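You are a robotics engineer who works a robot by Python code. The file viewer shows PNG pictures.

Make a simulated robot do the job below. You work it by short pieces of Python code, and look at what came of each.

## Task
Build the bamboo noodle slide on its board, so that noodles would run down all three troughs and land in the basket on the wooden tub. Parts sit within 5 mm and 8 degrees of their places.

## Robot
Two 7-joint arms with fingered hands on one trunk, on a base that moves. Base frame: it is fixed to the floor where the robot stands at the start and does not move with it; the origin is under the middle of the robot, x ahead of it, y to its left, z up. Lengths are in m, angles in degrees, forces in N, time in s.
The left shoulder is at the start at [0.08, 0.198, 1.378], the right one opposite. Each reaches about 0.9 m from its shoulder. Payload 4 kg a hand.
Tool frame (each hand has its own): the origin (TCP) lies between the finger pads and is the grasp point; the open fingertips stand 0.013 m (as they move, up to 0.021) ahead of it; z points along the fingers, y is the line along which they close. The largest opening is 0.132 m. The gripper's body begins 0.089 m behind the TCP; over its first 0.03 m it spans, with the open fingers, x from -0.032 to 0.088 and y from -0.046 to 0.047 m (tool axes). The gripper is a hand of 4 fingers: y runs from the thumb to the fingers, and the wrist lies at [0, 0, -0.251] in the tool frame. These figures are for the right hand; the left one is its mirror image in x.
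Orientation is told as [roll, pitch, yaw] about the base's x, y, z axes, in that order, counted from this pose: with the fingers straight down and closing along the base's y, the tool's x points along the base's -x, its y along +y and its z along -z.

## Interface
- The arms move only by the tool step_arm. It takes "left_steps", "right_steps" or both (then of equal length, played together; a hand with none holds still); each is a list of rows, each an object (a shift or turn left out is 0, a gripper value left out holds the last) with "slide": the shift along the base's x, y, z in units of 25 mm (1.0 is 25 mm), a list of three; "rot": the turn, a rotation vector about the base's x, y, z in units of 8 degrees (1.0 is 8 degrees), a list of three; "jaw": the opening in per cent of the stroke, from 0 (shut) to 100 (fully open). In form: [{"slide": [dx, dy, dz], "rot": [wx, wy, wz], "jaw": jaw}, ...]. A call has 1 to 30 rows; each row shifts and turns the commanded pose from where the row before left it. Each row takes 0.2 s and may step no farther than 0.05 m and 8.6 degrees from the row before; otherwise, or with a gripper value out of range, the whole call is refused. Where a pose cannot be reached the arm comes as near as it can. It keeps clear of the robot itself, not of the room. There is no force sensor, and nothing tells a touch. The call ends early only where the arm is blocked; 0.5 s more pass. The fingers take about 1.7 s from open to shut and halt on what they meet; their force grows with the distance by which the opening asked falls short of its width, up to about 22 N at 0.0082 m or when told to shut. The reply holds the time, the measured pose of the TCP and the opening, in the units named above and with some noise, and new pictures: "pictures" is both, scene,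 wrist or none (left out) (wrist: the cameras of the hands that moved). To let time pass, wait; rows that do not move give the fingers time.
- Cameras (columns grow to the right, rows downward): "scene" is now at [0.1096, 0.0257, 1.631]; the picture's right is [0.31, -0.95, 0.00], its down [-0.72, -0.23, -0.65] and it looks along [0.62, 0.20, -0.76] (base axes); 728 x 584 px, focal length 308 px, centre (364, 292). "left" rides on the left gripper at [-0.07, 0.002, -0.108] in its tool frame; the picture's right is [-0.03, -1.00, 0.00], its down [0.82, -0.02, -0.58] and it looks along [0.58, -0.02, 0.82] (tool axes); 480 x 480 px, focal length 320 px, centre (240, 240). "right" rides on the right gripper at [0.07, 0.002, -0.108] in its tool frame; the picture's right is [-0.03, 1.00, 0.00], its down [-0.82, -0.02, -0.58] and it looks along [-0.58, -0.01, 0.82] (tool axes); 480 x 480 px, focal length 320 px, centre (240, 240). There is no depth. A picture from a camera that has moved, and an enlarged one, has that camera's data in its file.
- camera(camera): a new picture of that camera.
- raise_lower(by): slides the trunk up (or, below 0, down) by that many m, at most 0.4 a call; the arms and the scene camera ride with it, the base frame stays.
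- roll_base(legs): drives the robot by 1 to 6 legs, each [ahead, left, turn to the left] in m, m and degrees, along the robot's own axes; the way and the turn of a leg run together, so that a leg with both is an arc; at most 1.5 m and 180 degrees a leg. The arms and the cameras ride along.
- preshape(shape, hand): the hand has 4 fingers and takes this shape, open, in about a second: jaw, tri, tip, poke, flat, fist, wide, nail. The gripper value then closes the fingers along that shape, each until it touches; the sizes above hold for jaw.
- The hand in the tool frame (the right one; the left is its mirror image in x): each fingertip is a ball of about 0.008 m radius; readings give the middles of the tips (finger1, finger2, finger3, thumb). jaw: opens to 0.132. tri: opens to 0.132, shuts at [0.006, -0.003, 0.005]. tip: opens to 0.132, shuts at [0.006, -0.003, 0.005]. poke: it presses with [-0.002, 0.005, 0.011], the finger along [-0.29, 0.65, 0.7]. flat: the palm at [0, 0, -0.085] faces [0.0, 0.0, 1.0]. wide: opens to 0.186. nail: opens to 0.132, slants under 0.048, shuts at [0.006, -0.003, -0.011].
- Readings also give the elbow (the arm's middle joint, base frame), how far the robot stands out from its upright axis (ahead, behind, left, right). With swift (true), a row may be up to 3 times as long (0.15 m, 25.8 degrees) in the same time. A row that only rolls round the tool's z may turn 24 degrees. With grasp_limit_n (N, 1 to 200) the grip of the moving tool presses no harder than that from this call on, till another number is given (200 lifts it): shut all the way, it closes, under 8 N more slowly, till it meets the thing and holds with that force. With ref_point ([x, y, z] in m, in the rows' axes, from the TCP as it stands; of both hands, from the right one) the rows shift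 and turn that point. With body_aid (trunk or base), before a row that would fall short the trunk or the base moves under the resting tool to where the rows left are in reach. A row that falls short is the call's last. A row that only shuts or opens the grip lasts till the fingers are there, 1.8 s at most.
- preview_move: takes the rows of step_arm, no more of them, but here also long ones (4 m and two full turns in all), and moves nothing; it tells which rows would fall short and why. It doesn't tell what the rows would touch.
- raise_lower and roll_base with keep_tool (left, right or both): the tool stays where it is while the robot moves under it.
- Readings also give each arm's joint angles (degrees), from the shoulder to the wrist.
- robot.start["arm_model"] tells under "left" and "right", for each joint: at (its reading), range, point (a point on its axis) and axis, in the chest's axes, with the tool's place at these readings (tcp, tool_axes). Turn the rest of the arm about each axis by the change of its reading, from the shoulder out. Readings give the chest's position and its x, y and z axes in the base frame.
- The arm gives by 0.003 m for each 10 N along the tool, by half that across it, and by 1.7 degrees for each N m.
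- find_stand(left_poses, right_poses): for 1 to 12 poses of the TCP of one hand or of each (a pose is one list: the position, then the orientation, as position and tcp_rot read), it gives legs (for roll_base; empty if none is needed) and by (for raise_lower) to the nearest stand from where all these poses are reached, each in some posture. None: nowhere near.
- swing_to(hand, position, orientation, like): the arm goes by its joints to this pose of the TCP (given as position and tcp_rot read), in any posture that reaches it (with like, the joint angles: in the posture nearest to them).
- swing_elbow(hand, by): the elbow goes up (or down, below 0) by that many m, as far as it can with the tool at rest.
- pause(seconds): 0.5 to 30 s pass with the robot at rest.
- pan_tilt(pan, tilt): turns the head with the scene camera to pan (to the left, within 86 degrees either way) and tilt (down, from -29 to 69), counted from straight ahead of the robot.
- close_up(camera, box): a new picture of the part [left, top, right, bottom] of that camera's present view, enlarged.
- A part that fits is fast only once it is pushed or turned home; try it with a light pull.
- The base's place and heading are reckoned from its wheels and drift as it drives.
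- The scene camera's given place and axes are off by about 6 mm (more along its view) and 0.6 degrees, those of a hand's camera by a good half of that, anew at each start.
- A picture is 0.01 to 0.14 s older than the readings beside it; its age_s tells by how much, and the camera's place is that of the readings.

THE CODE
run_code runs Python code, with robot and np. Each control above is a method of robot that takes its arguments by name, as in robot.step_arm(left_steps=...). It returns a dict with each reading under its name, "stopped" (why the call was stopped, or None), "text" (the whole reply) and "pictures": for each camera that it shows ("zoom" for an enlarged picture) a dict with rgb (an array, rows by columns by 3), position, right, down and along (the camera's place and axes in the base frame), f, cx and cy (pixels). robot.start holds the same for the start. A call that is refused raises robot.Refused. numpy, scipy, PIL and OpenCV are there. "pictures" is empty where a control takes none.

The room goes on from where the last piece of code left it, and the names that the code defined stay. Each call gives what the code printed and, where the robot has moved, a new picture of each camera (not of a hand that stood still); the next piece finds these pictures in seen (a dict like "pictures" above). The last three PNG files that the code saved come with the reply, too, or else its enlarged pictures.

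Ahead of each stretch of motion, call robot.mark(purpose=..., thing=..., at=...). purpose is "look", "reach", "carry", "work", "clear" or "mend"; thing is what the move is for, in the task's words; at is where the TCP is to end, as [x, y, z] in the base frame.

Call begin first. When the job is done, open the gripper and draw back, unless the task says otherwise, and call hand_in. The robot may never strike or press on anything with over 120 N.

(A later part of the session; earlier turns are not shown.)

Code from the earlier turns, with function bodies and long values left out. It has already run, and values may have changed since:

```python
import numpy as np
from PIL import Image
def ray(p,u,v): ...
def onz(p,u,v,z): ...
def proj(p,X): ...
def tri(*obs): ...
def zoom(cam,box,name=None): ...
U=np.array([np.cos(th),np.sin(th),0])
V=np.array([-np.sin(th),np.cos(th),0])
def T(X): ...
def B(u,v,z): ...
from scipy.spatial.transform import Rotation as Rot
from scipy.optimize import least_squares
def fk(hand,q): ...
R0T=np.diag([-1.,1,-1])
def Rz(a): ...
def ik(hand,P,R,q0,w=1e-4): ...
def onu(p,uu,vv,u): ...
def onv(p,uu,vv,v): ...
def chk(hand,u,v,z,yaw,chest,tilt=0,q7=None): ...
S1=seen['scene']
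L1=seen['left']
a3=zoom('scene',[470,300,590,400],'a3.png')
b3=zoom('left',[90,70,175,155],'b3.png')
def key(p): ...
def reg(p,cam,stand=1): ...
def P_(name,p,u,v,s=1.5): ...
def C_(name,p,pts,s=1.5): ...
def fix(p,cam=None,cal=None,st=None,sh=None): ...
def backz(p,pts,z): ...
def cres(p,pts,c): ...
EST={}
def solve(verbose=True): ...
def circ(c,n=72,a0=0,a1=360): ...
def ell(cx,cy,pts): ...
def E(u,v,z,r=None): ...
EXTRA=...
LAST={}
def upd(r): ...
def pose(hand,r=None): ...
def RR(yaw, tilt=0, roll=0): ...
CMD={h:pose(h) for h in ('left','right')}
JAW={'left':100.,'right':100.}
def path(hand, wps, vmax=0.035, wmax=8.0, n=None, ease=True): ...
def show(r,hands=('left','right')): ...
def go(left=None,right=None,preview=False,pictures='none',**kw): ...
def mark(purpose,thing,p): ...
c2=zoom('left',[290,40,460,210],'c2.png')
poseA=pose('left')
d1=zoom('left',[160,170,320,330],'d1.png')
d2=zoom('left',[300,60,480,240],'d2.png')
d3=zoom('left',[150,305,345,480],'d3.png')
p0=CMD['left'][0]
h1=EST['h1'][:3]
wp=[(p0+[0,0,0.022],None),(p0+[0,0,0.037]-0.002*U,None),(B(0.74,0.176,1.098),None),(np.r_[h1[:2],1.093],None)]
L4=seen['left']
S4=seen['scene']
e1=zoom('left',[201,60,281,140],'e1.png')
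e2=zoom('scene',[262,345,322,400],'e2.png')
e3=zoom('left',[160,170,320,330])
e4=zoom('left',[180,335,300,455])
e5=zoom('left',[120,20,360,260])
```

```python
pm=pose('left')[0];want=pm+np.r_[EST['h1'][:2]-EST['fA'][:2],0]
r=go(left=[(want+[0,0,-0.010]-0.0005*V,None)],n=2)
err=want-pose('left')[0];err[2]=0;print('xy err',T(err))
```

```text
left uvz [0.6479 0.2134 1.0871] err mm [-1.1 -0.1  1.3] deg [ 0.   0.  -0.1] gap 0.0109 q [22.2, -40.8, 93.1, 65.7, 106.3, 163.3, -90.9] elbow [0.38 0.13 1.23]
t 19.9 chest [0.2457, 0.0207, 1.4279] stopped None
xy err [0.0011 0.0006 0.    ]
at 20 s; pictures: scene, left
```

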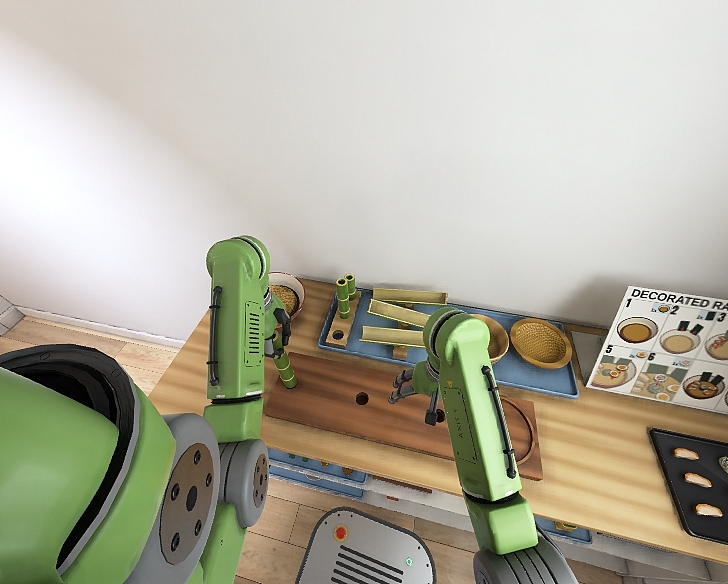

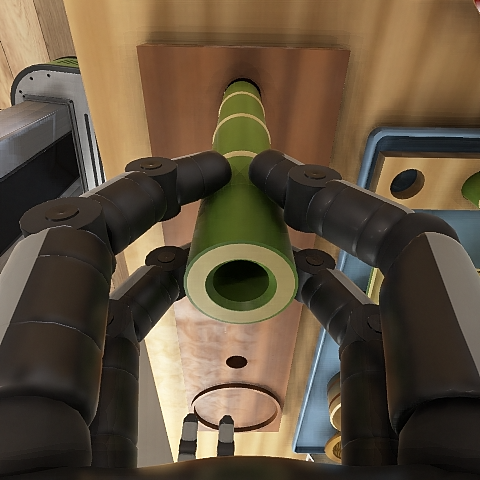

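```python
pts=np.array([(165,126),(155,150),(150,190),(155,235),(180,280),(215,311),(255,328),(300,331),(340,318)],float)
c=EST['h1'];pf=fix(b3)
sol=least_squares(lambda x:cres(pf,pts,np.r_[c[:2],x[0],x[1]]),[0.865,0.0175]);print('bore floor',sol.x,sol.fun.round(1))
zf=sol.x[0];dz=(EST['fA'][2]-(pm[2]-pose('left')[0][2]))-zf;print('to go',dz)
c0=CMD['left'][0]+err
r=go(left=[(c0+[0,0,-0.002],None),(c0+[0,0,-0.012],None)],n=4)
e1b=zoom('left',[160,170,320,330]);e2=zoom('scene',[262,345,322,400],'e2.png')
Image.fromarray(np.hstack([e3['rgb'],e1b['rgb'],zoom('left',[201,60,281,140])['rgb']])).save('e3.png')
```

```text
bore floor [0.8639 0.017 ] [-1.9  0.7  2.5 -0.9 -1.5 -0.8  0.6  1.3 -0.1]
to go 0.023618779706378268
left uvz [0.6486 0.2131 1.0746] err mm [-1.4 -1.1  0.8] deg [ 0.1 -0.  -0.1] gap 0.0109 q [22.3, -39.4, 88.9, 68.1, 107.7, 161.8, -89.5] elbow [0.37 0.13 1.22]
t 21.2 chest [0.2457, 0.0208, 1.4279] stopped None
at 21 s; pictures: scene, left, e2.png, e3.png
```

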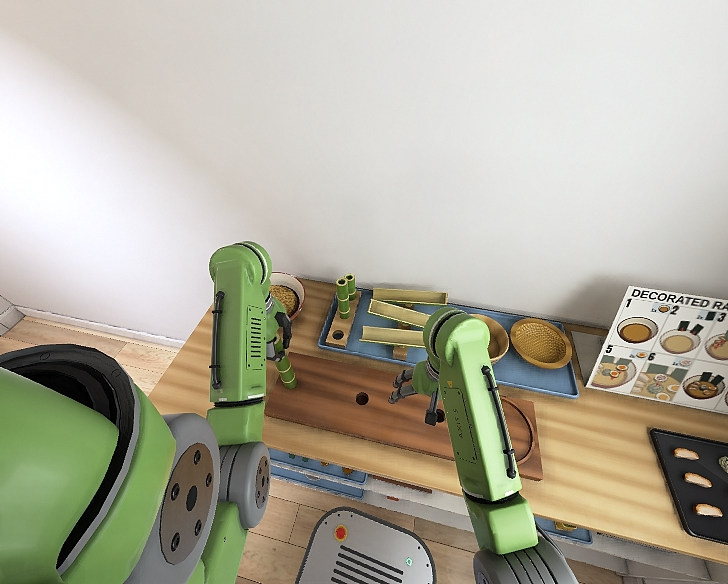

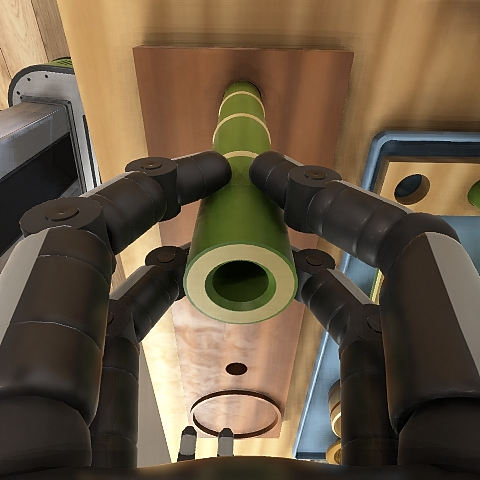

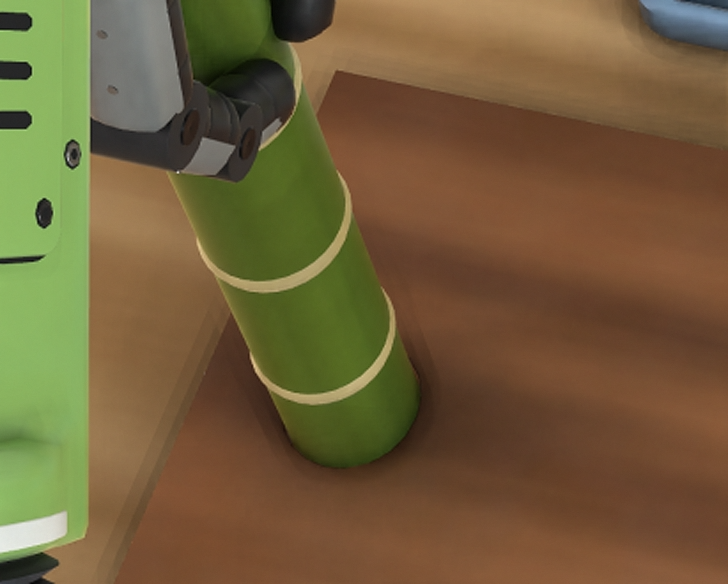

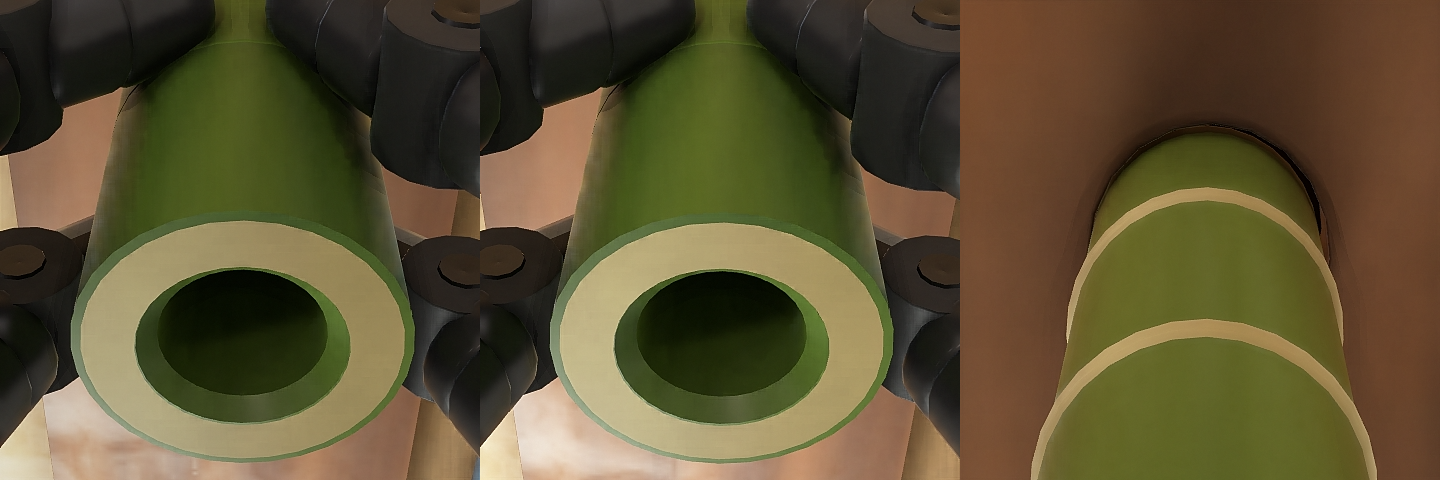

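```python
c0=CMD['left'][0]+0.0012*U+0.0022*V
r=go(left=[(c0+[0,0,-0.0135],None)],n=3)
e1c=zoom('left',[160,170,320,330])
Image.fromarray(np.hstack([e1b['rgb'],e1c['rgb'],zoom('left',[201,60,281,140])['rgb']])).save('e3.png')
```

```text
left uvz [0.6504 0.2152 1.0606] err mm [-0.8 -1.2  0.3] deg [ 0.   0.  -0.1] gap 0.0108 q [22.6, -37.5, 84.3, 70.2, 109.6, 159.9, -88.0] elbow [0.37 0.12 1.21]
t 22.3 chest [0.2458, 0.0208, 1.4279] stopped None
at 22 s; pictures: scene, left, e3.png
```

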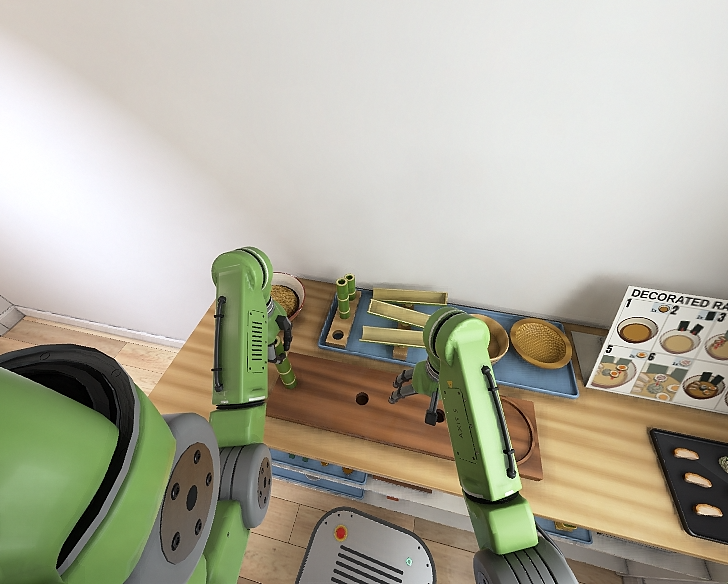

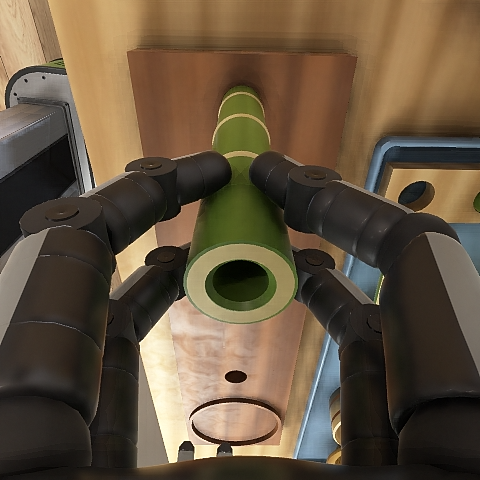

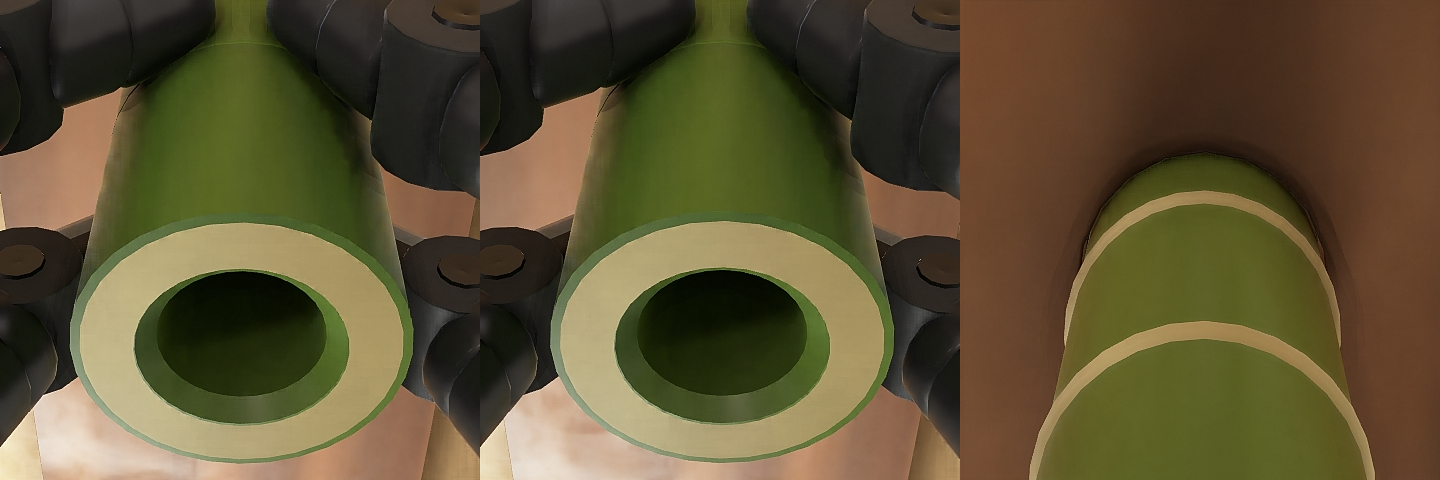

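```python
r=go(left=[(CMD['left'][0]+[0,0,-0.004]+0.0005*V,None)],n=2)
e1d=zoom('left',[160,170,320,330])
Image.fromarray(np.hstack([e1c['rgb'],e1d['rgb'],zoom('left',[201,60,281,140])['rgb']])).save('e3.png')
print(r['left_fingertips'])
```

```text
left uvz [0.6489 0.2155 1.06  ] err mm [-2.3 -1.4  3.7] deg [-0.1 -0.1  0.1] gap 0.0109 q [22.7, -37.7, 84.7, 69.4, 112.0, 157.1, -85.6] elbow [0.37 0.12 1.21]
t 23.2 chest [0.2459, 0.0195, 1.431] stopped None
[[-0.0178, 0.0118, 0.0037], [0.0187, 0.0111, 0.0045], [0.0172, -0.0111, 0.0037], [-0.0188, -0.0099, 0.0035]]
at 23 s; pictures: scene, e3.png
```

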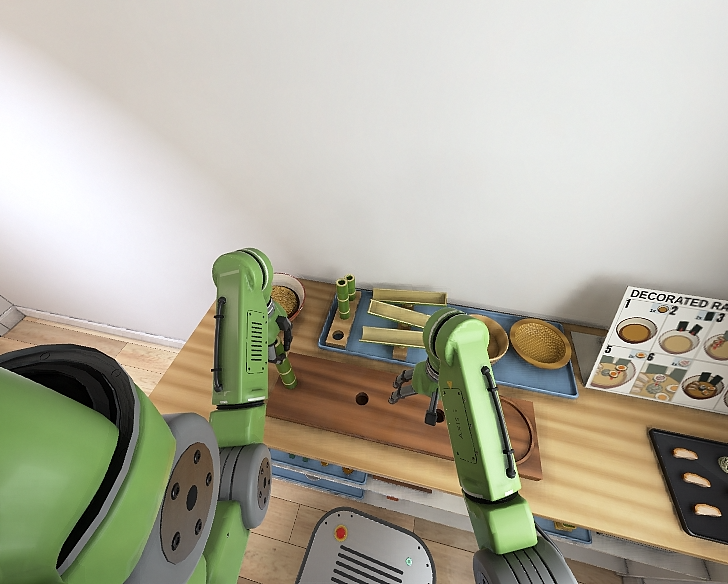

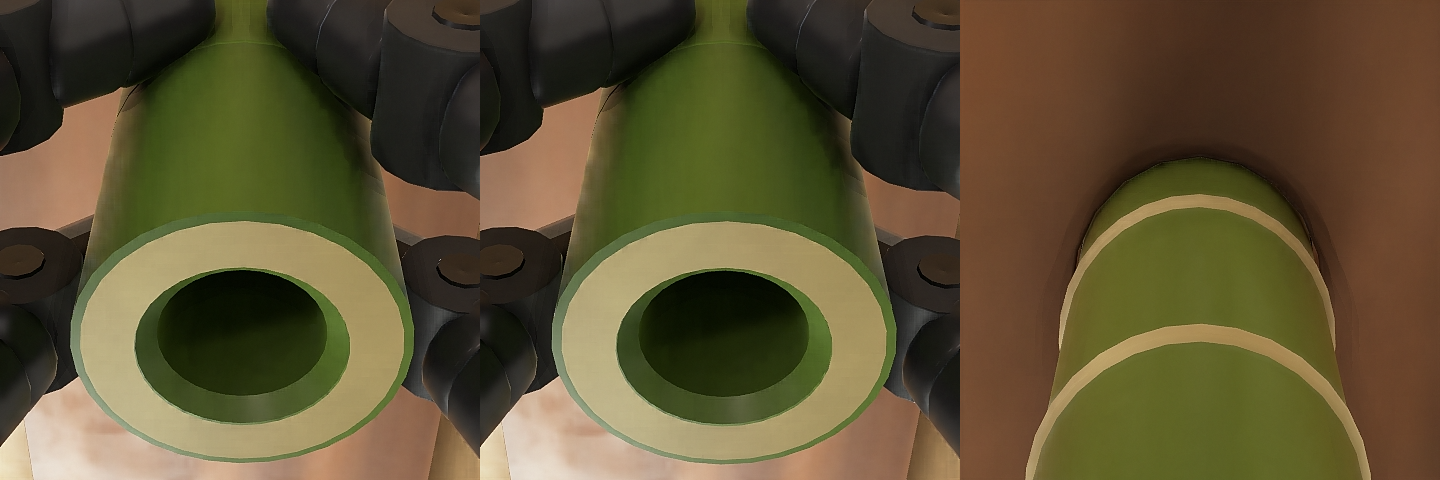

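```python
pB=EST['pB'][:3].copy();gB=np.r_[pB[:2],pB[2]-0.038]-0.0005*U
pp=CMD['left'][0]
mark('clear','tall bamboo post',B(0.66,0.15,1.08))
r=go(left=[(pp+[0,0,0.003]-0.001*U,None,42)],n=1)
wp=[(B(0.652,0.185,1.070),None),(B(0.675,0.150,1.078),None),(B(0.80,0.136,1.078),None),(gB+[0,0,0.066]-0.012*U,None),(gB+[0,0,0.04],None,38),(gB,None)]
r_=go(left=wp,preview=True)
print(r['left_finger_gap'])
if 'every row' in r_['text'] and r['left_finger_gap']>0.048:
    mark('reach','middle bamboo post',gB)
    r=go(left=wp,vmax=0.032)
```

```text
left uvz [0.6486 0.2156 1.06  ] err mm [-1.7 -1.3  0.7] deg [0.  0.  0.1] gap 0.0145 q [22.7, -38.0, 84.9, 69.4, 111.9, 157.2, -85.7] elbow [0.37 0.13 1.21]
t 23.9 chest [0.2459, 0.0209, 1.4293] stopped None
12 rows: every row is in reach
left fingertips at the last pose, as now bent (base frame): [[0.764, 0.482, 0.993], [0.778, 0.45, 0.994], [0.804, 0.46, 0.994], [0.79, 0.495, 0.994]]
0.0145
at 24 s; pictures: scene, left
```

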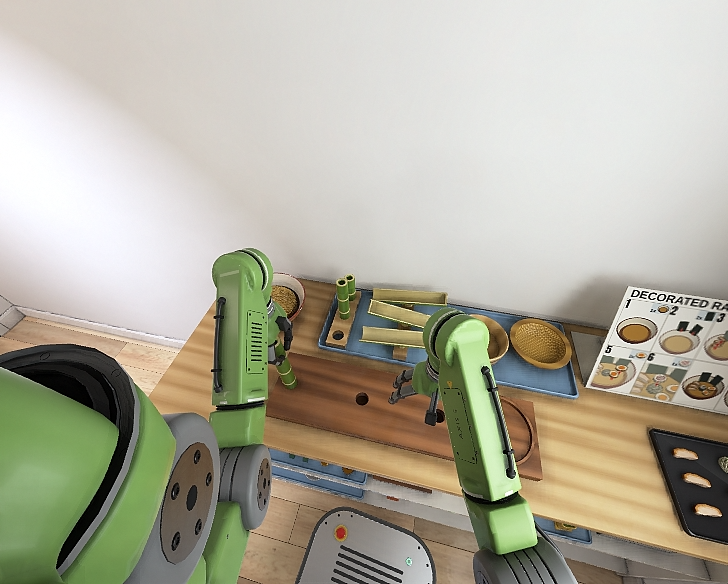

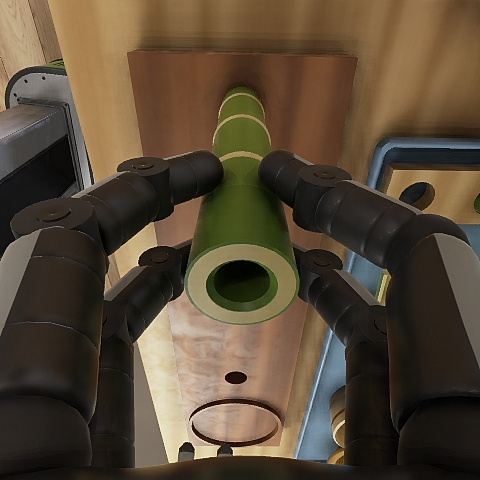

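```python
def grip(hand,pct,**kw):
    r=upd(robot.step_arm(**{hand+'_steps':[{'jaw':float(pct)}]},**kw));JAW[hand]=float(pct)
    print('grip',r[hand+'_finger_gap'],'t',r['time_s'],T(pose(hand)[0]),r['stopped']);return r
r=grip('left',42)
if r['left_finger_gap']>0.048:
    mark('reach','middle bamboo post',gB)
    r=go(left=wp,vmax=0.032)
```

```text
grip 0.0557 t 24.8 [0.6486 0.2167 1.0591] None
left uvz [0.9057 0.1332 0.9994] err mm [-0.9 -1.8  1.4] deg [ 0.   0.1 -0.1] gap 0.0492 q [6.9, 36.6, 26.8, 32.6, 140.0, 118.2, -41.8] elbow [0.59 0.12 1.26]
t 27.8 chest [0.2467, 0.0211, 1.4324] stopped None
at 28 s; pictures: scene, left
```

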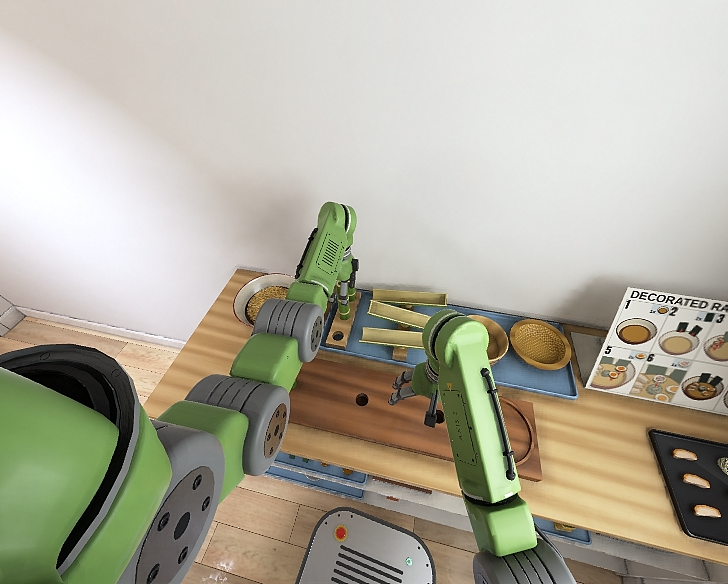

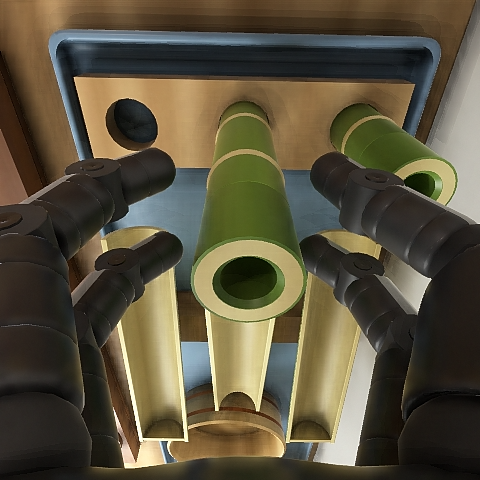

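```python
L5=seen['left'];reg(L5,'left')
f1=zoom('left',[170,170,330,330]);f2=zoom('left',[340,90,480,230]);f3=zoom('left',[125,290,355,480]);f4=zoom('left',[60,60,190,190])
Image.fromarray(np.hstack([f1['rgb'],f2['rgb'],f4['rgb']])).save('f1.png');Image.fromarray(f3['rgb']).save('f3.png')
r=go(left=[(CMD['left'][0]+0.0024*U+0.0013*V,None,20)],n=1)
r=grip('left',0,grasp_limit_n=15)
print(r['left_fingertips'])
poseB=pose('left');p0=CMD['left'][0];h2=EST['h2'][:3]
wp=[(p0+[0,0,0.022],None),(p0+[0,0,0.038]-0.002*U,None),(B(0.79,0.125,1.042),None),(B(0.70,0.06,1.040),None),(np.r_[h2[:2],p0[2]+0.031]+0.001*V,None)]
r_=go(left=wp,preview=True)
```

```text
left uvz [0.9073 0.1351 0.9991] err mm [-1.7 -1.2  1.1] deg [ 0.   0.  -0.1] gap 0.0245 q [7.0, 37.1, 26.3, 32.4, 140.2, 117.9, -41.7] elbow [0.6  0.12 1.26]
t 29.2 chest [0.2468, 0.0211, 1.4323] stopped None
grip 0.0104 t 30.3 [0.9073 0.1351 0.9987] None
[[-0.0175, 0.0112, 0.0045], [0.0184, 0.0128, 0.0045], [0.0176, -0.0145, 0.0043], [-0.0189, -0.0101, 0.0046]]
11 rows: every row is in reach
left fingertips at the last pose, as now bent (base frame): [[0.576, 0.277, 1.026], [0.589, 0.244, 1.026], [0.613, 0.254, 1.025], [0.595, 0.286, 1.026]]
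at 30 s; pictures: scene, left, f1.png, f3.png
```

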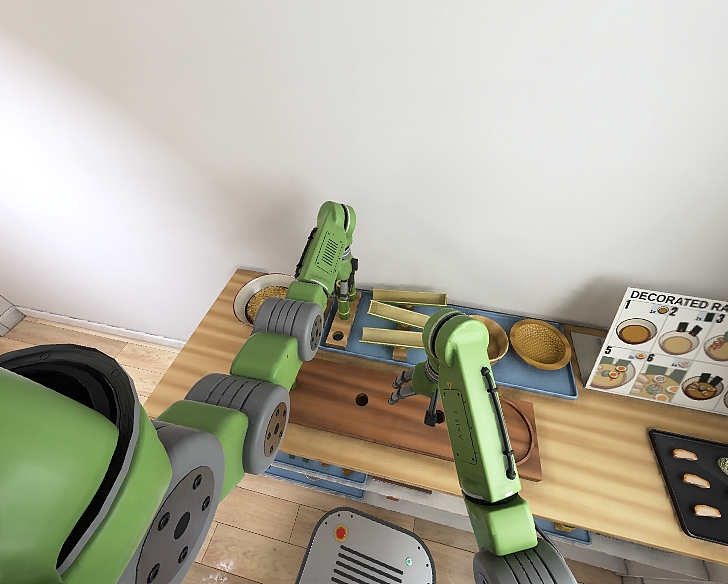

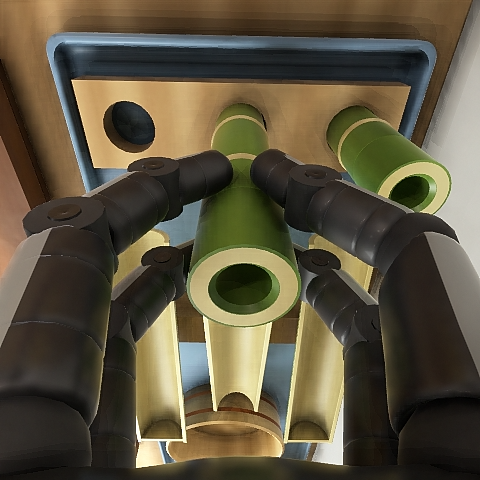

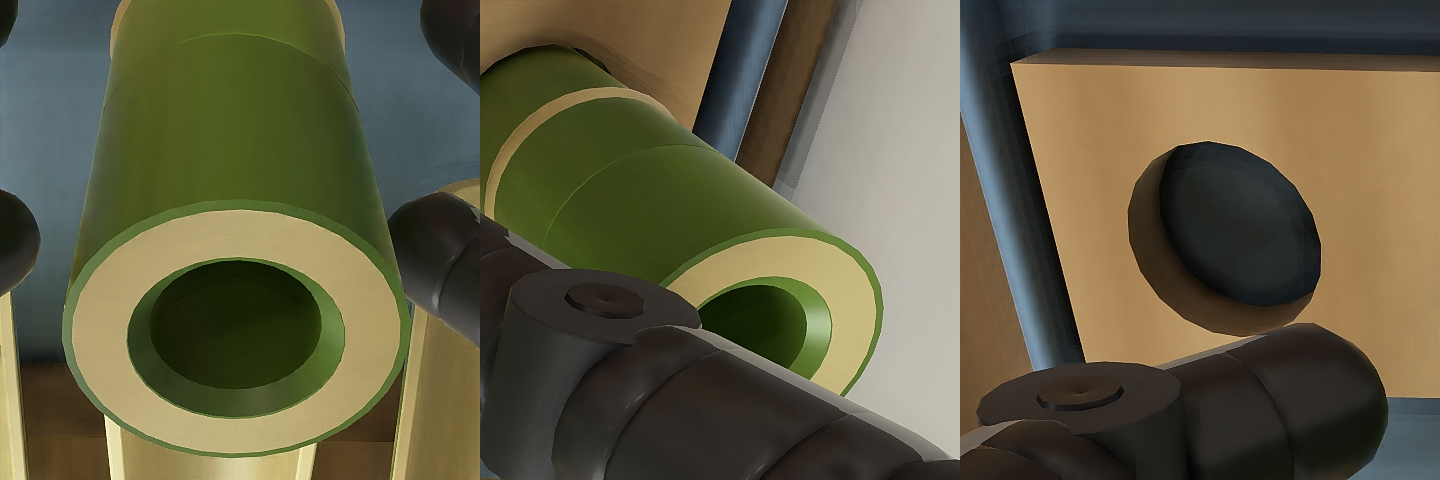

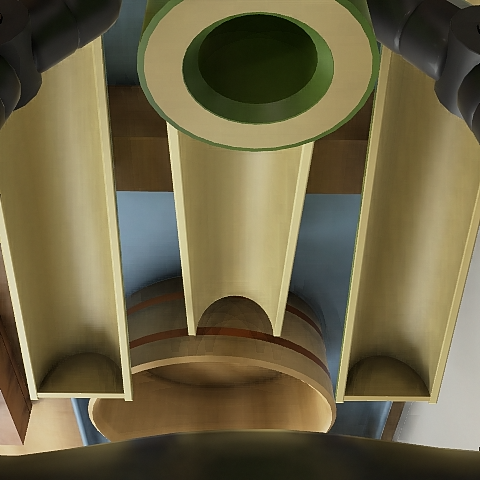

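```python
L6=seen['left'];reg(L6,'left');f5=zoom('left',[330,95,470,235])
mark('carry','middle bamboo post',np.r_[h2[:2],0.998])
r=go(left=wp,vmax=0.028)
g1=zoom('left',[201,70,281,150]);g2=zoom('scene',[332,365,392,415],'g2.png');g3=zoom('left',[160,170,320,330]);g4=zoom('right',[370,90,480,200])
Image.fromarray(np.hstack([g1['rgb'],g3['rgb'],g4['rgb'],f5['rgb']])).save('g1.png')
```

```text
left uvz [0.6475 0.0152 1.0291] err mm [-3.  -2.5  0.1] deg [ 0.1 -0.1 -0.1] gap 0.0089 q [-12.5, -36.0, 76.7, 72.7, 118.4, 149.6, -44.0] elbow [0.37 0.1  1.19]
t 33.4 chest [0.2456, 0.0205, 1.4325] stopped None
at 33 s; pictures: scene, left, g2.png, g1.png
```

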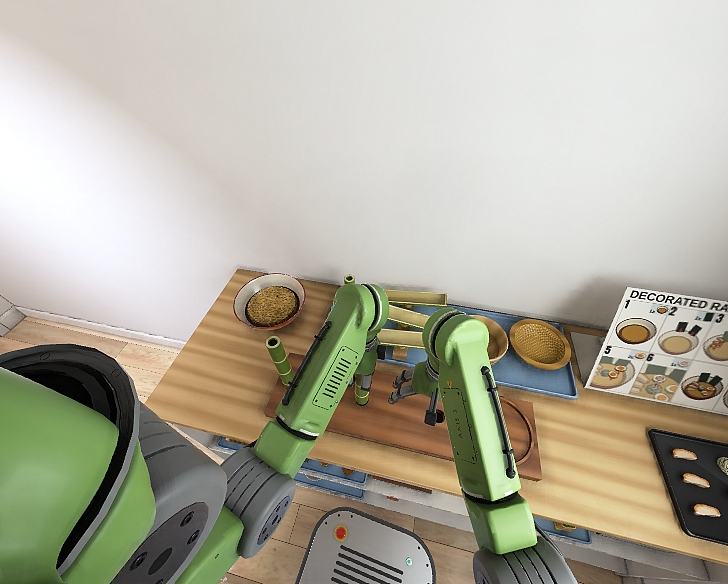

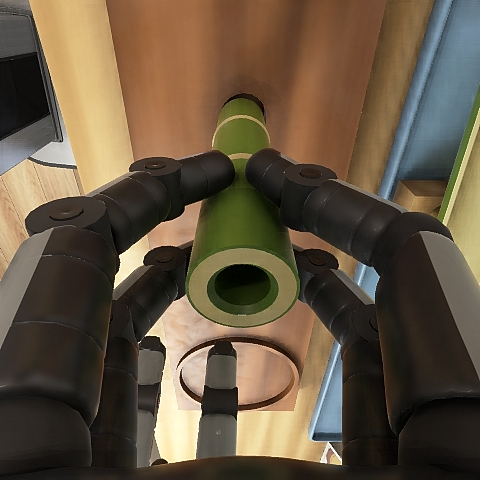

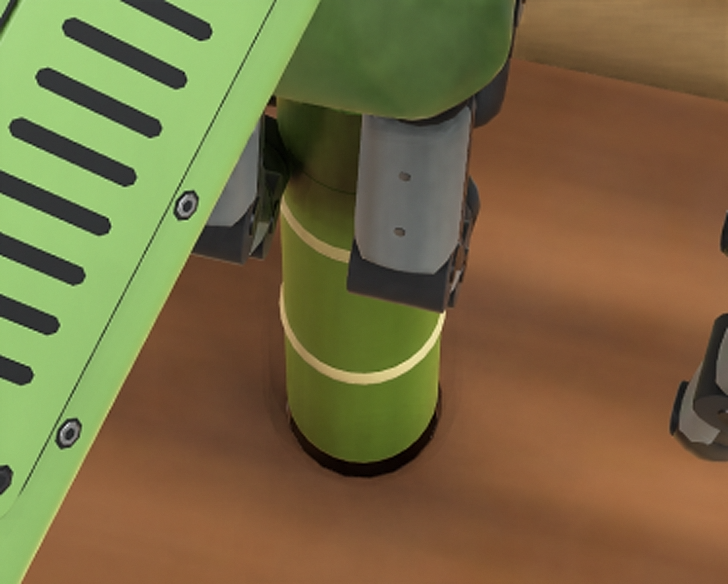

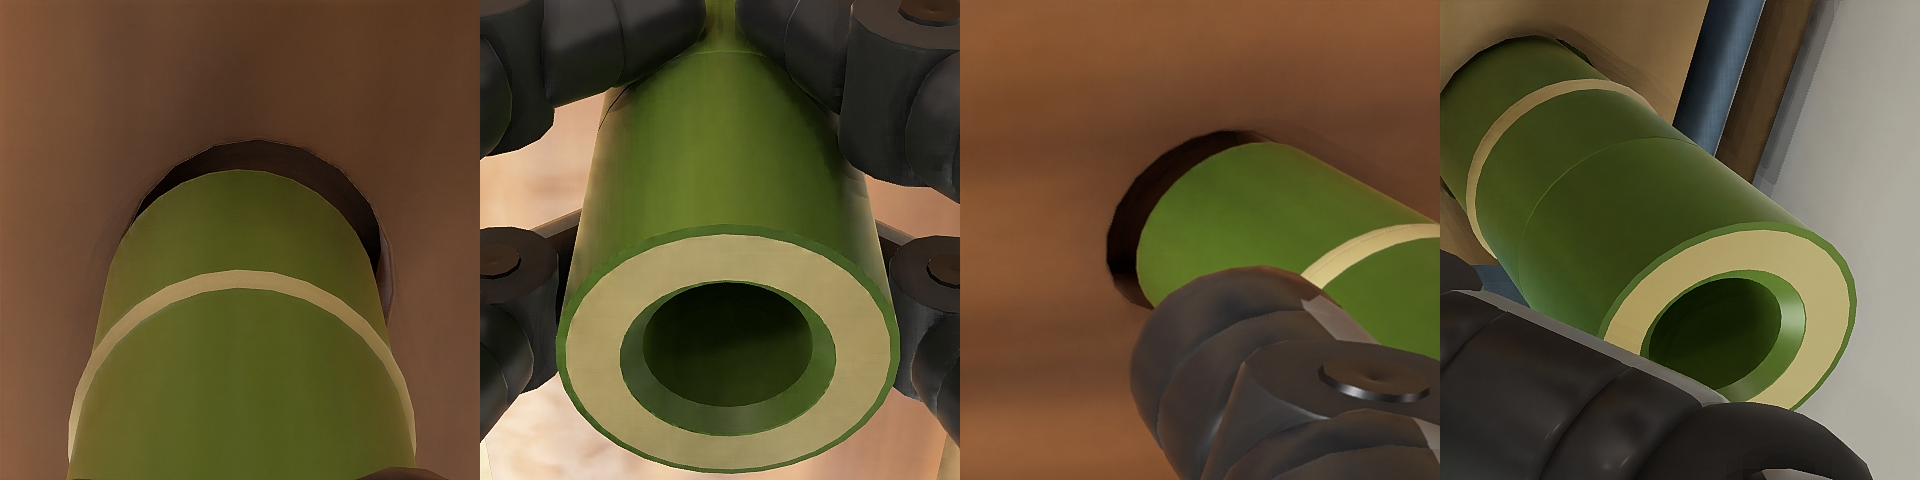

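```python
reg(g1,'left');reg(g2,'scene');reg(g4,'right')
C_('h2',g1,[(130,219),(146,194),(178,164),(215,145),(255,140),(298,147),(335,168),(367,201),(387,242),(393,285)])
C_('h2',g2,[(291,425),(305,452),(330,471),(360,477),(395,470),(425,447),(440,412)],2)
C_('h2',g4,np.array([(1107,262),(1110,220),(1130,190),(1165,158),(1200,137),(1235,130),(1118,288)])-[960,0],2)
EST['fB']=E(.648,.015,.892,.0165)
C_('fB',g1,[(122,241),(141,213),(170,189),(203,174),(240,170),(278,175),(313,193),(343,220),(365,252)])
C_('fB',g2,[(291,414),(305,438),(330,456),(360,463),(395,455),(422,433),(436,405)],2)
C_('fB',g4,np.array([(1137,255),(1145,215),(1170,186),(1205,160),(1240,146),(1270,143),(1142,288)])-[960,0],2)
EST['pB3']=E(.648,.014,1.067,.0167);C_('pB3',g3,np.array([(557,345),(595,272),(726,224),(856,268),(901,348),(856,424),(726,474),(603,428)])-[480,0],2)
EXTRA.append(lambda e:[(e['pB3'][3]-e['pA'][3])/1e-4,(e['fB'][3]-e['fA'][3])/2e-4])
C_('pB',f1,[(62,326),(100,246),(238,199),(368,245),(412,328),(365,408),(236,458),(108,412)],2)
C_('pC',f2,np.array([(675,278),(725,243),(790,229),(850,247),(883,305),(868,365)])-[480,0],2)
C_('pC',f5,np.array([(1600,330),(1650,264),(1760,222),(1830,243),(1857,300),(1832,368)])-[1440,0],2)
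for n,u,v in [('tn_cn',31,399),('tn_cf',132,401),('tm_on',188,335),('tm_of',281,336),('tf_cn',336,401),('tf_cf',438,403),('bd_br',24,444)]: P_(n,f3,u,v,2)
solve(['h2','fB','pB3','pC','pB'])
pm=pose('left')[0];print('TCP',T(pm),'hole-foot',T(EST['h2'][:3]-EST['fB'][:3]))
```

```text
pt prk_fr ('scene', 1) [-5.9  1.1]
  cir h1 ('scene', 1) 2.8
cost 92.5 stand {0: array([ 0.0012, -0.0004,  0.0006])}
scene [ 0.7 -1.2 -1. ] [-0.16 -0.12 -0.05]
left [-0.   1.8  3.5] [-0.02 -0.11 -0.  ]
right [ 0.  -0.2 -0. ] [ 0.02  0.3  -0.22]
fB [0.6491 0.016  0.8919] [0.0168] sd [0.5 0.6 2.  0.2]
h2 [0.6509 0.0163 0.8815] [0.0178] sd [0.5 0.5 1.9 0.1]
pB [0.9078 0.1355 1.0348] [0.0168] sd [0.6 0.6 1.8 0.1]
pB3 [0.6494 0.0143 1.0673] [0.0168] sd [0.7 0.9 1.9 0.1]
pC [0.9857 0.1359 0.9729] [0.0168] sd [0.9 0.6 2.  0.1]
TCP [0.6475 0.0152 1.0291] hole-foot [ 0.0018  0.0003 -0.0104]
at 33 s; pictures: none, as the robot has not moved
```

```python
def insert(hand,dxy,gap,depth,tol=0.0012):
    pm=pose(hand)[0];want=pm+np.r_[dxy,0]
    r=go(**{hand:[(CMD[hand][0]+np.r_[dxy,-(gap-0.004)],None)]},n=2)
    err=want-pose(hand)[0];err[2]=0;print('xy err',T(err))
    c0=CMD[hand][0]+err*0.9
    r=go(**{hand:[(c0+[0,0,-0.002],None),(c0+[0,0,-0.004-depth],None)]},vmax=0.007)
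    return r
r=insert('left',EST['h2'][:2]-EST['fB'][:2],0.0104,0.0235)
g5=zoom('left',[160,170,320,330]);g2=zoom('scene',[332,365,392,415],'g2.png')
Image.fromarray(np.hstack([g3['rgb'],g5['rgb'],zoom('left',[201,70,281,150])['rgb']])).save('g1.png')
```

```text
left uvz [0.6512 0.0161 1.0235] err mm [-1.1 -2.   0.9] deg [ 0.   0.  -0.1] gap 0.0089 q [-12.1, -35.1, 75.1, 72.9, 119.3, 148.5, -43.5] elbow [0.37 0.1  1.19]
t 34.3 chest [0.2459, 0.0206, 1.4325] stopped None
xy err [-0.0019 -0.0005  0.    ]
left uvz [0.6477 0.016  0.998 ] err mm [-2.9 -1.6  2.9] deg [ 0.   0.  -0.1] gap 0.0093 q [-12.2, -33.2, 68.2, 75.6, 123.5, 143.3, -39.2] elbow [0.36 0.1  1.18]
t 36.0 chest [0.2454, 0.0204, 1.4326] stopped None
at 36 s; pictures: scene, left, g2.png, g1.png
```

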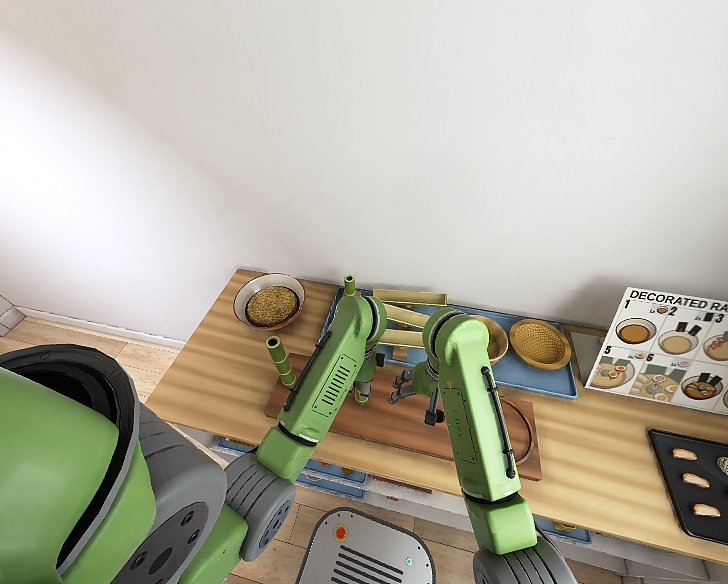

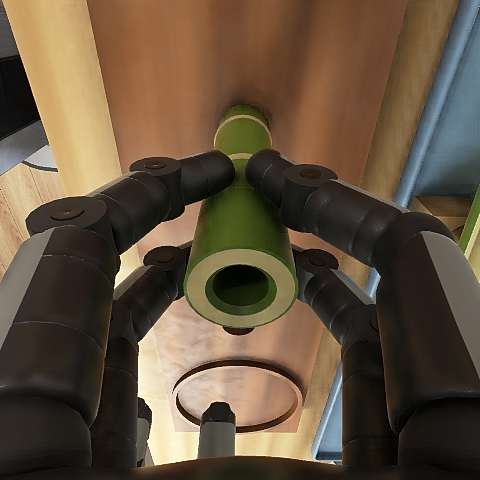

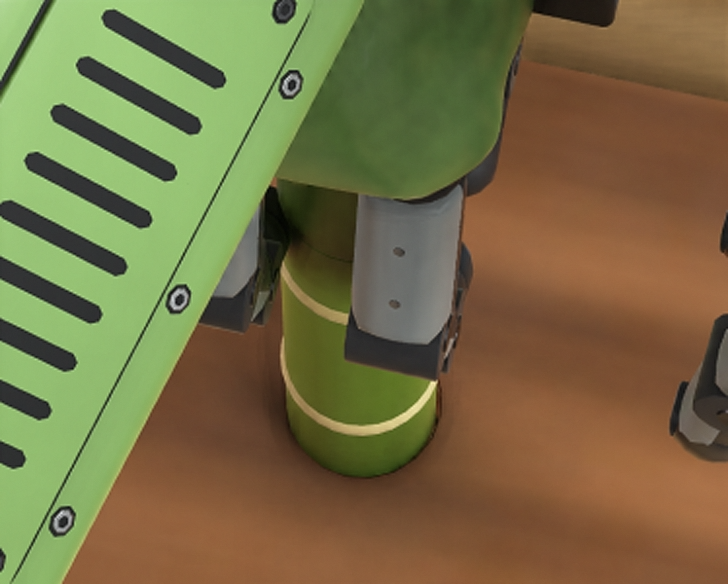

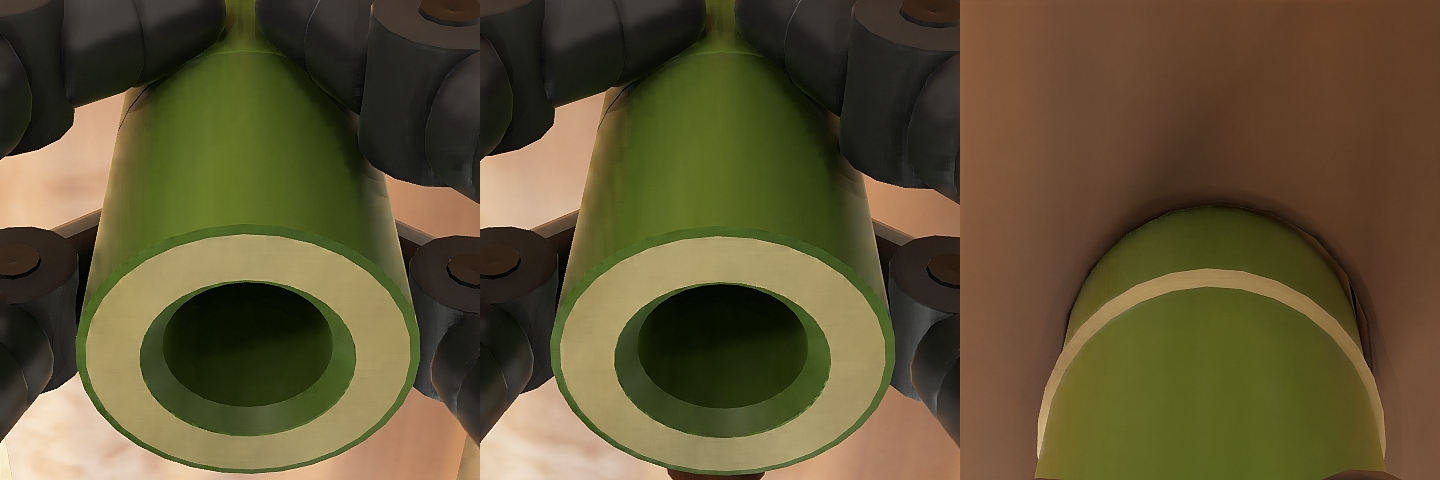

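```python
def chk(hand,p,R,chest,name=''):
    Rc=np.array(LAST['chest axes']).T;Pb=np.r_[LAST['chest position'][:2],chest];P=Rc.T@(p-Pb);Rr=Rc.T@R
    best=None
    for j7 in (-120,0,120):
        sh=np.array([0.078,0.197 if hand=='left' else -0.197]);a=np.degrees(np.arctan2(P[1]-sh[1],P[0]-sh[0]))
        q,e=ik(hand,P,Rr,np.array([a if hand=='left' else -a,20,40,45,120,140,j7]))
        if best is None or e<best[1]-1e-5: best=(q,e)
    q,e=best;pts=fk(hand,q)[2]
    print(name,hand,T(p).round(3),chest,'err %.4f'%e,'len %.3f'%np.linalg.norm(pts[5]-pts[1]),q.round(0),'elbow',T(Rc@pts[3]+Pb).round(2))
def RB(yaw,az,tilt):
    return Rot.from_rotvec(-(Rz(az)@V)*np.radians(tilt)).as_matrix()@Rz(22.6+yaw)@R0T
for ch in (1.26,1.29):
    chk('left',B(.9857,.136,.937),RR(90,6),ch,'C');chk('left',B(.9857,.136,1.04),RR(90,6),ch,'C up');chk('left',B(.651,-.184,.975),RR(90,6),ch,'h3')
    chk('right',B(.8964,-.282,.897),RR(-90),ch,'tub');chk('right',B(.651,-.329,.94),RR(-90),ch,'ring')
    chk('right',B(.929,-.461,.892),RB(-16,-16,8),ch,'basket');chk('right',B(.651,-.329,.975),RB(-16,-16,8),ch,'on tub')
    chk('left',B(.987,-.061,.925),RR(90,11,-3),ch,'far trough')
    chk('right',B(.908,-.061,.925),RR(90,5),ch,'mid trough')
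pf=fix(a3);print('sign',T(onz(pf,607,177,.857)),T(onz(pf,693,503,.857)),'tray',T(onz(pf,650,555,.868)),T(onz(pf,550,132,.868)))
pf=fix(S1);print('sign top',T(onv(pf,627,285,-0.59)))
```

```text
C left [0.986 0.136 0.937] 1.26 err 0.0000 len 0.635 [  7.  66.   5.  29. 142. 115. -40.] elbow [0.65 0.13 1.17]
C up left [0.986 0.136 1.04 ] 1.26 err 0.0000 len 0.631 [  7.  72.   8.  29. 132. 131. -50.] elbow [0.66 0.13 1.22]
h3 left [ 0.651 -0.184  0.975] 1.26 err 0.0000 len 0.421 [-40. -10.  88.  45. 102. 163. -30.] elbow [0.43 0.01 1.09]
tub right [ 0.896 -0.282  0.897] 1.26 err 0.0000 len 0.611 [ -5.  51.  12.  41. 132. 131. 132.] elbow [ 0.59 -0.28  1.11]
ring right [ 0.651 -0.329  0.94 ] 1.26 err 0.0072 len 0.362 [  3. -34.  94.  59. 107. 163.  99.] elbow [ 0.36 -0.29  1.07]
basket right [ 0.929 -0.461  0.892] 1.26 err 0.0000 len 0.635 [ 11.  63.   2.  31. 146. 106.  56.] elbow [ 0.6  -0.37  1.15]
on tub right [ 0.651 -0.329  0.975] 1.26 err 0.0065 len 0.322 [  2. -38.  94.  72. 105. 163.  25.] elbow [ 0.35 -0.29  1.06]
far trough left [ 0.987 -0.061  0.925] 1.26 err 0.0000 len 0.637 [-10.  66.   3.  28. 147. 104. -17.] elbow [0.64 0.03 1.17]
mid trough right [ 0.908 -0.061  0.925] 1.26 err 0.0000 len 0.636 [-25.  66.   4.  29. 140. 115. -18.] elbow [ 0.6  -0.17  1.17]
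C left [0.986 0.136 0.937] 1.29 err 0.0000 len 0.639 [  7.  66.   2.  27. 145. 108. -37.] elbow [0.65 0.13 1.19]
C up left [0.986 0.136 1.04 ] 1.29 err 0.0000 len 0.630 [  7.  69.   8.  30. 135. 127. -47.] elbow [0.66 0.13 1.23]
h3 left [ 0.651 -0.184  0.975] 1.29 err 0.0000 len 0.425 [-40.  -9.  77.  55. 102. 163. -30.] elbow [0.43 0.01 1.09]
tub right [ 0.896 -0.282  0.897] 1.29 err 0.0000 len 0.618 [ -5.  51.  10.  39. 137. 124. 137.] elbow [ 0.59 -0.28  1.13]
ring right [ 0.651 -0.329  0.94 ] 1.29 err 0.0000 len 0.372 [  3. -31.  86.  62. 107. 163.  99.] elbow [ 0.37 -0.29  1.08]
basket right [ 0.929 -0.461  0.892] 1.29 err 0.0000 len 0.642 [ 11.  66.  -2.  26. 150.  98.  60.] elbow [ 0.6  -0.37  1.18]
on tub right [ 0.651 -0.329  0.975] 1.29 err 0.0000 len 0.331 [  2. -35.  86.  75. 105. 163.  25.] elbow [ 0.35 -0.29  1.07]
far trough left [ 0.987 -0.061  0.925] 1.29 err 0.0000 len 0.642 [-10.  68.  -1.  25. 151.  97. -14.] elbow [0.64 0.03 1.2 ]
mid trough right [ 0.908 -0.061  0.925] 1.29 err 0.0000 len 0.640 [-25.  67.   0.  26. 144. 108. -14.] elbow [ 0.6  -0.17  1.19]
sign [ 1.022  -0.5789  0.857 ] [ 0.8331 -0.5817  0.857 ] tray [ 0.7951 -0.5497  0.868 ] [ 1.0373 -0.5475  0.868 ]
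sign top [ 1.0004 -0.59    1.0989]
at 36 s; pictures: none, as the robot has not moved
```

```python
CMD['right']=pose('right',upd(robot.preview_move(right_steps=[{'slide':[0,0,0]}])) if False else LAST)
pC=EST['pC'][:3].copy();tub=EST['tub'].copy()
mark('clear','middle bamboo post',B(0.652,0.018,1.07))
r=grip('left',40)
pp=CMD['left'][0]
wl=[(pp+[0,0,0.04],None),(pp+[0,0,0.075]+0.02*U+0.005*V,None),(B(0.80,0.085,1.13),RR(90,4)),(np.r_[pC[:2],1.155]-0.004*U,RR(90,6),38)]
wr=[(B(0.74,-0.22,1.085),RR(-45)),(np.r_[tub[:2],1.125],RR(-90))]
r_=go(left=wl,right=wr,preview=True)
```

```text
grip 0.0541 t 37.7 [0.6483 0.0158 0.9958] None
14 rows: every row is in reach
left fingertips at the last pose, as now bent (base frame): [[0.815, 0.505, 1.147], [0.829, 0.472, 1.147], [0.893, 0.498, 1.154], [0.878, 0.532, 1.154]]
right fingertips at the last pose, as now bent (base frame): [[0.998, 0.13, 1.118], [1.012, 0.096, 1.118], [0.875, 0.039, 1.118], [0.861, 0.073, 1.118]]
at 38 s; pictures: scene, left
```

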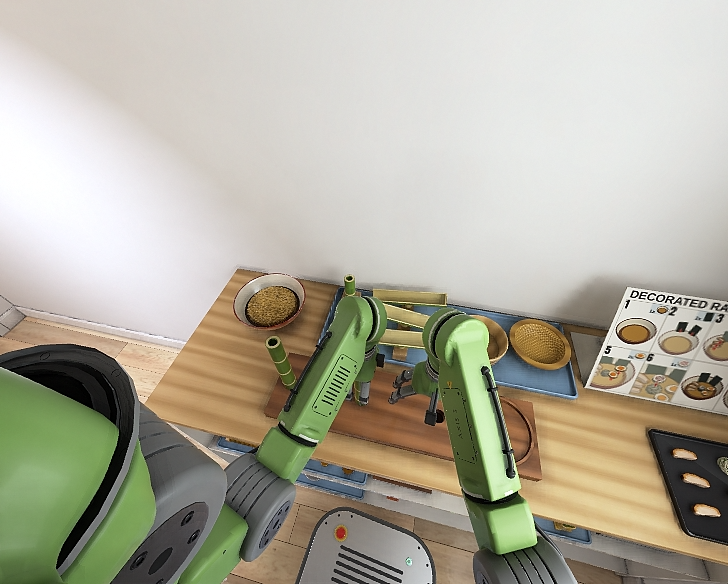

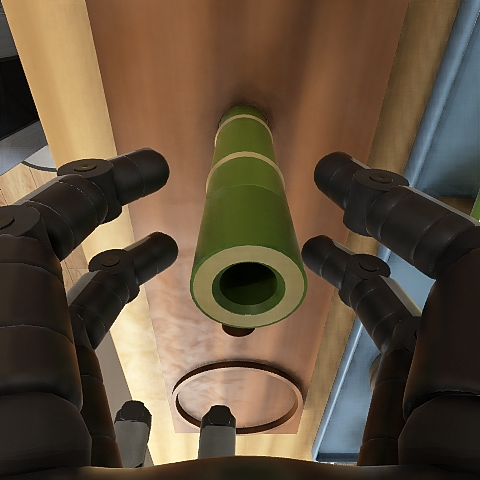

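```python
mark('reach','short bamboo post and wooden tub',np.r_[tub[:2],0.897])
r=go(left=wl,right=wr)
r=upd(robot.preshape(shape='wide',hand='right'));JAW['right']=100.
ch0=r['chest position'][2]
r=upd(robot.raise_lower(by=-0.15))
for h in CMD: CMD[h]=(CMD[h][0]+[0,0,-0.15],CMD[h][1])
show(r);print(r['right_fingertips'],ch0)
```

```text
left uvz [0.982  0.1337 1.1542] err mm [ 0.3 -2.2 -0.8] deg [ 0.   0.2 -0.1] gap 0.0513 q [6.9, 60.2, 23.1, 21.3, 138.0, 122.4, -44.2] elbow [0.65 0.12 1.36]
right uvz [ 0.8975 -0.2811  1.1227] err mm [ 0.2  0.  -2.3] deg [ 0.1  0.1 -0.2] gap 0.132 q [-4.7, 48.3, 26.5, 33.9, 126.6, 139.4, 126.4] elbow [ 0.59 -0.28  1.32]
t 41.6 chest [0.2495, 0.0214, 1.4327] stopped None
left uvz [0.9805 0.1343 1.005 ] err mm [-1.2 -1.6 -0. ] deg [ 0.   0.2 -0.1] gap 0.0513 q [6.9, 59.9, 22.0, 22.9, 137.9, 122.5, -44.2] elbow [0.65 0.13 1.22]
right uvz [ 0.9001 -0.2809  0.9722] err mm [ 2.7  0.2 -2.8] deg [ 0.1  0.1 -0.1] gap 0.1858 q [-4.8, 48.3, 26.2, 33.6, 127.5, 138.2, 127.3] elbow [ 0.59 -0.28  1.17]
t 45.5 chest [0.2489, 0.0219, 1.2881] stopped None
[[0.0175, 0.1022, -0.0125], [-0.0177, 0.1025, -0.0116], [-0.0174, -0.1023, -0.0117], [0.018, -0.1008, -0.014]] 1.4327
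at 45 s; pictures: scene, right, left
```

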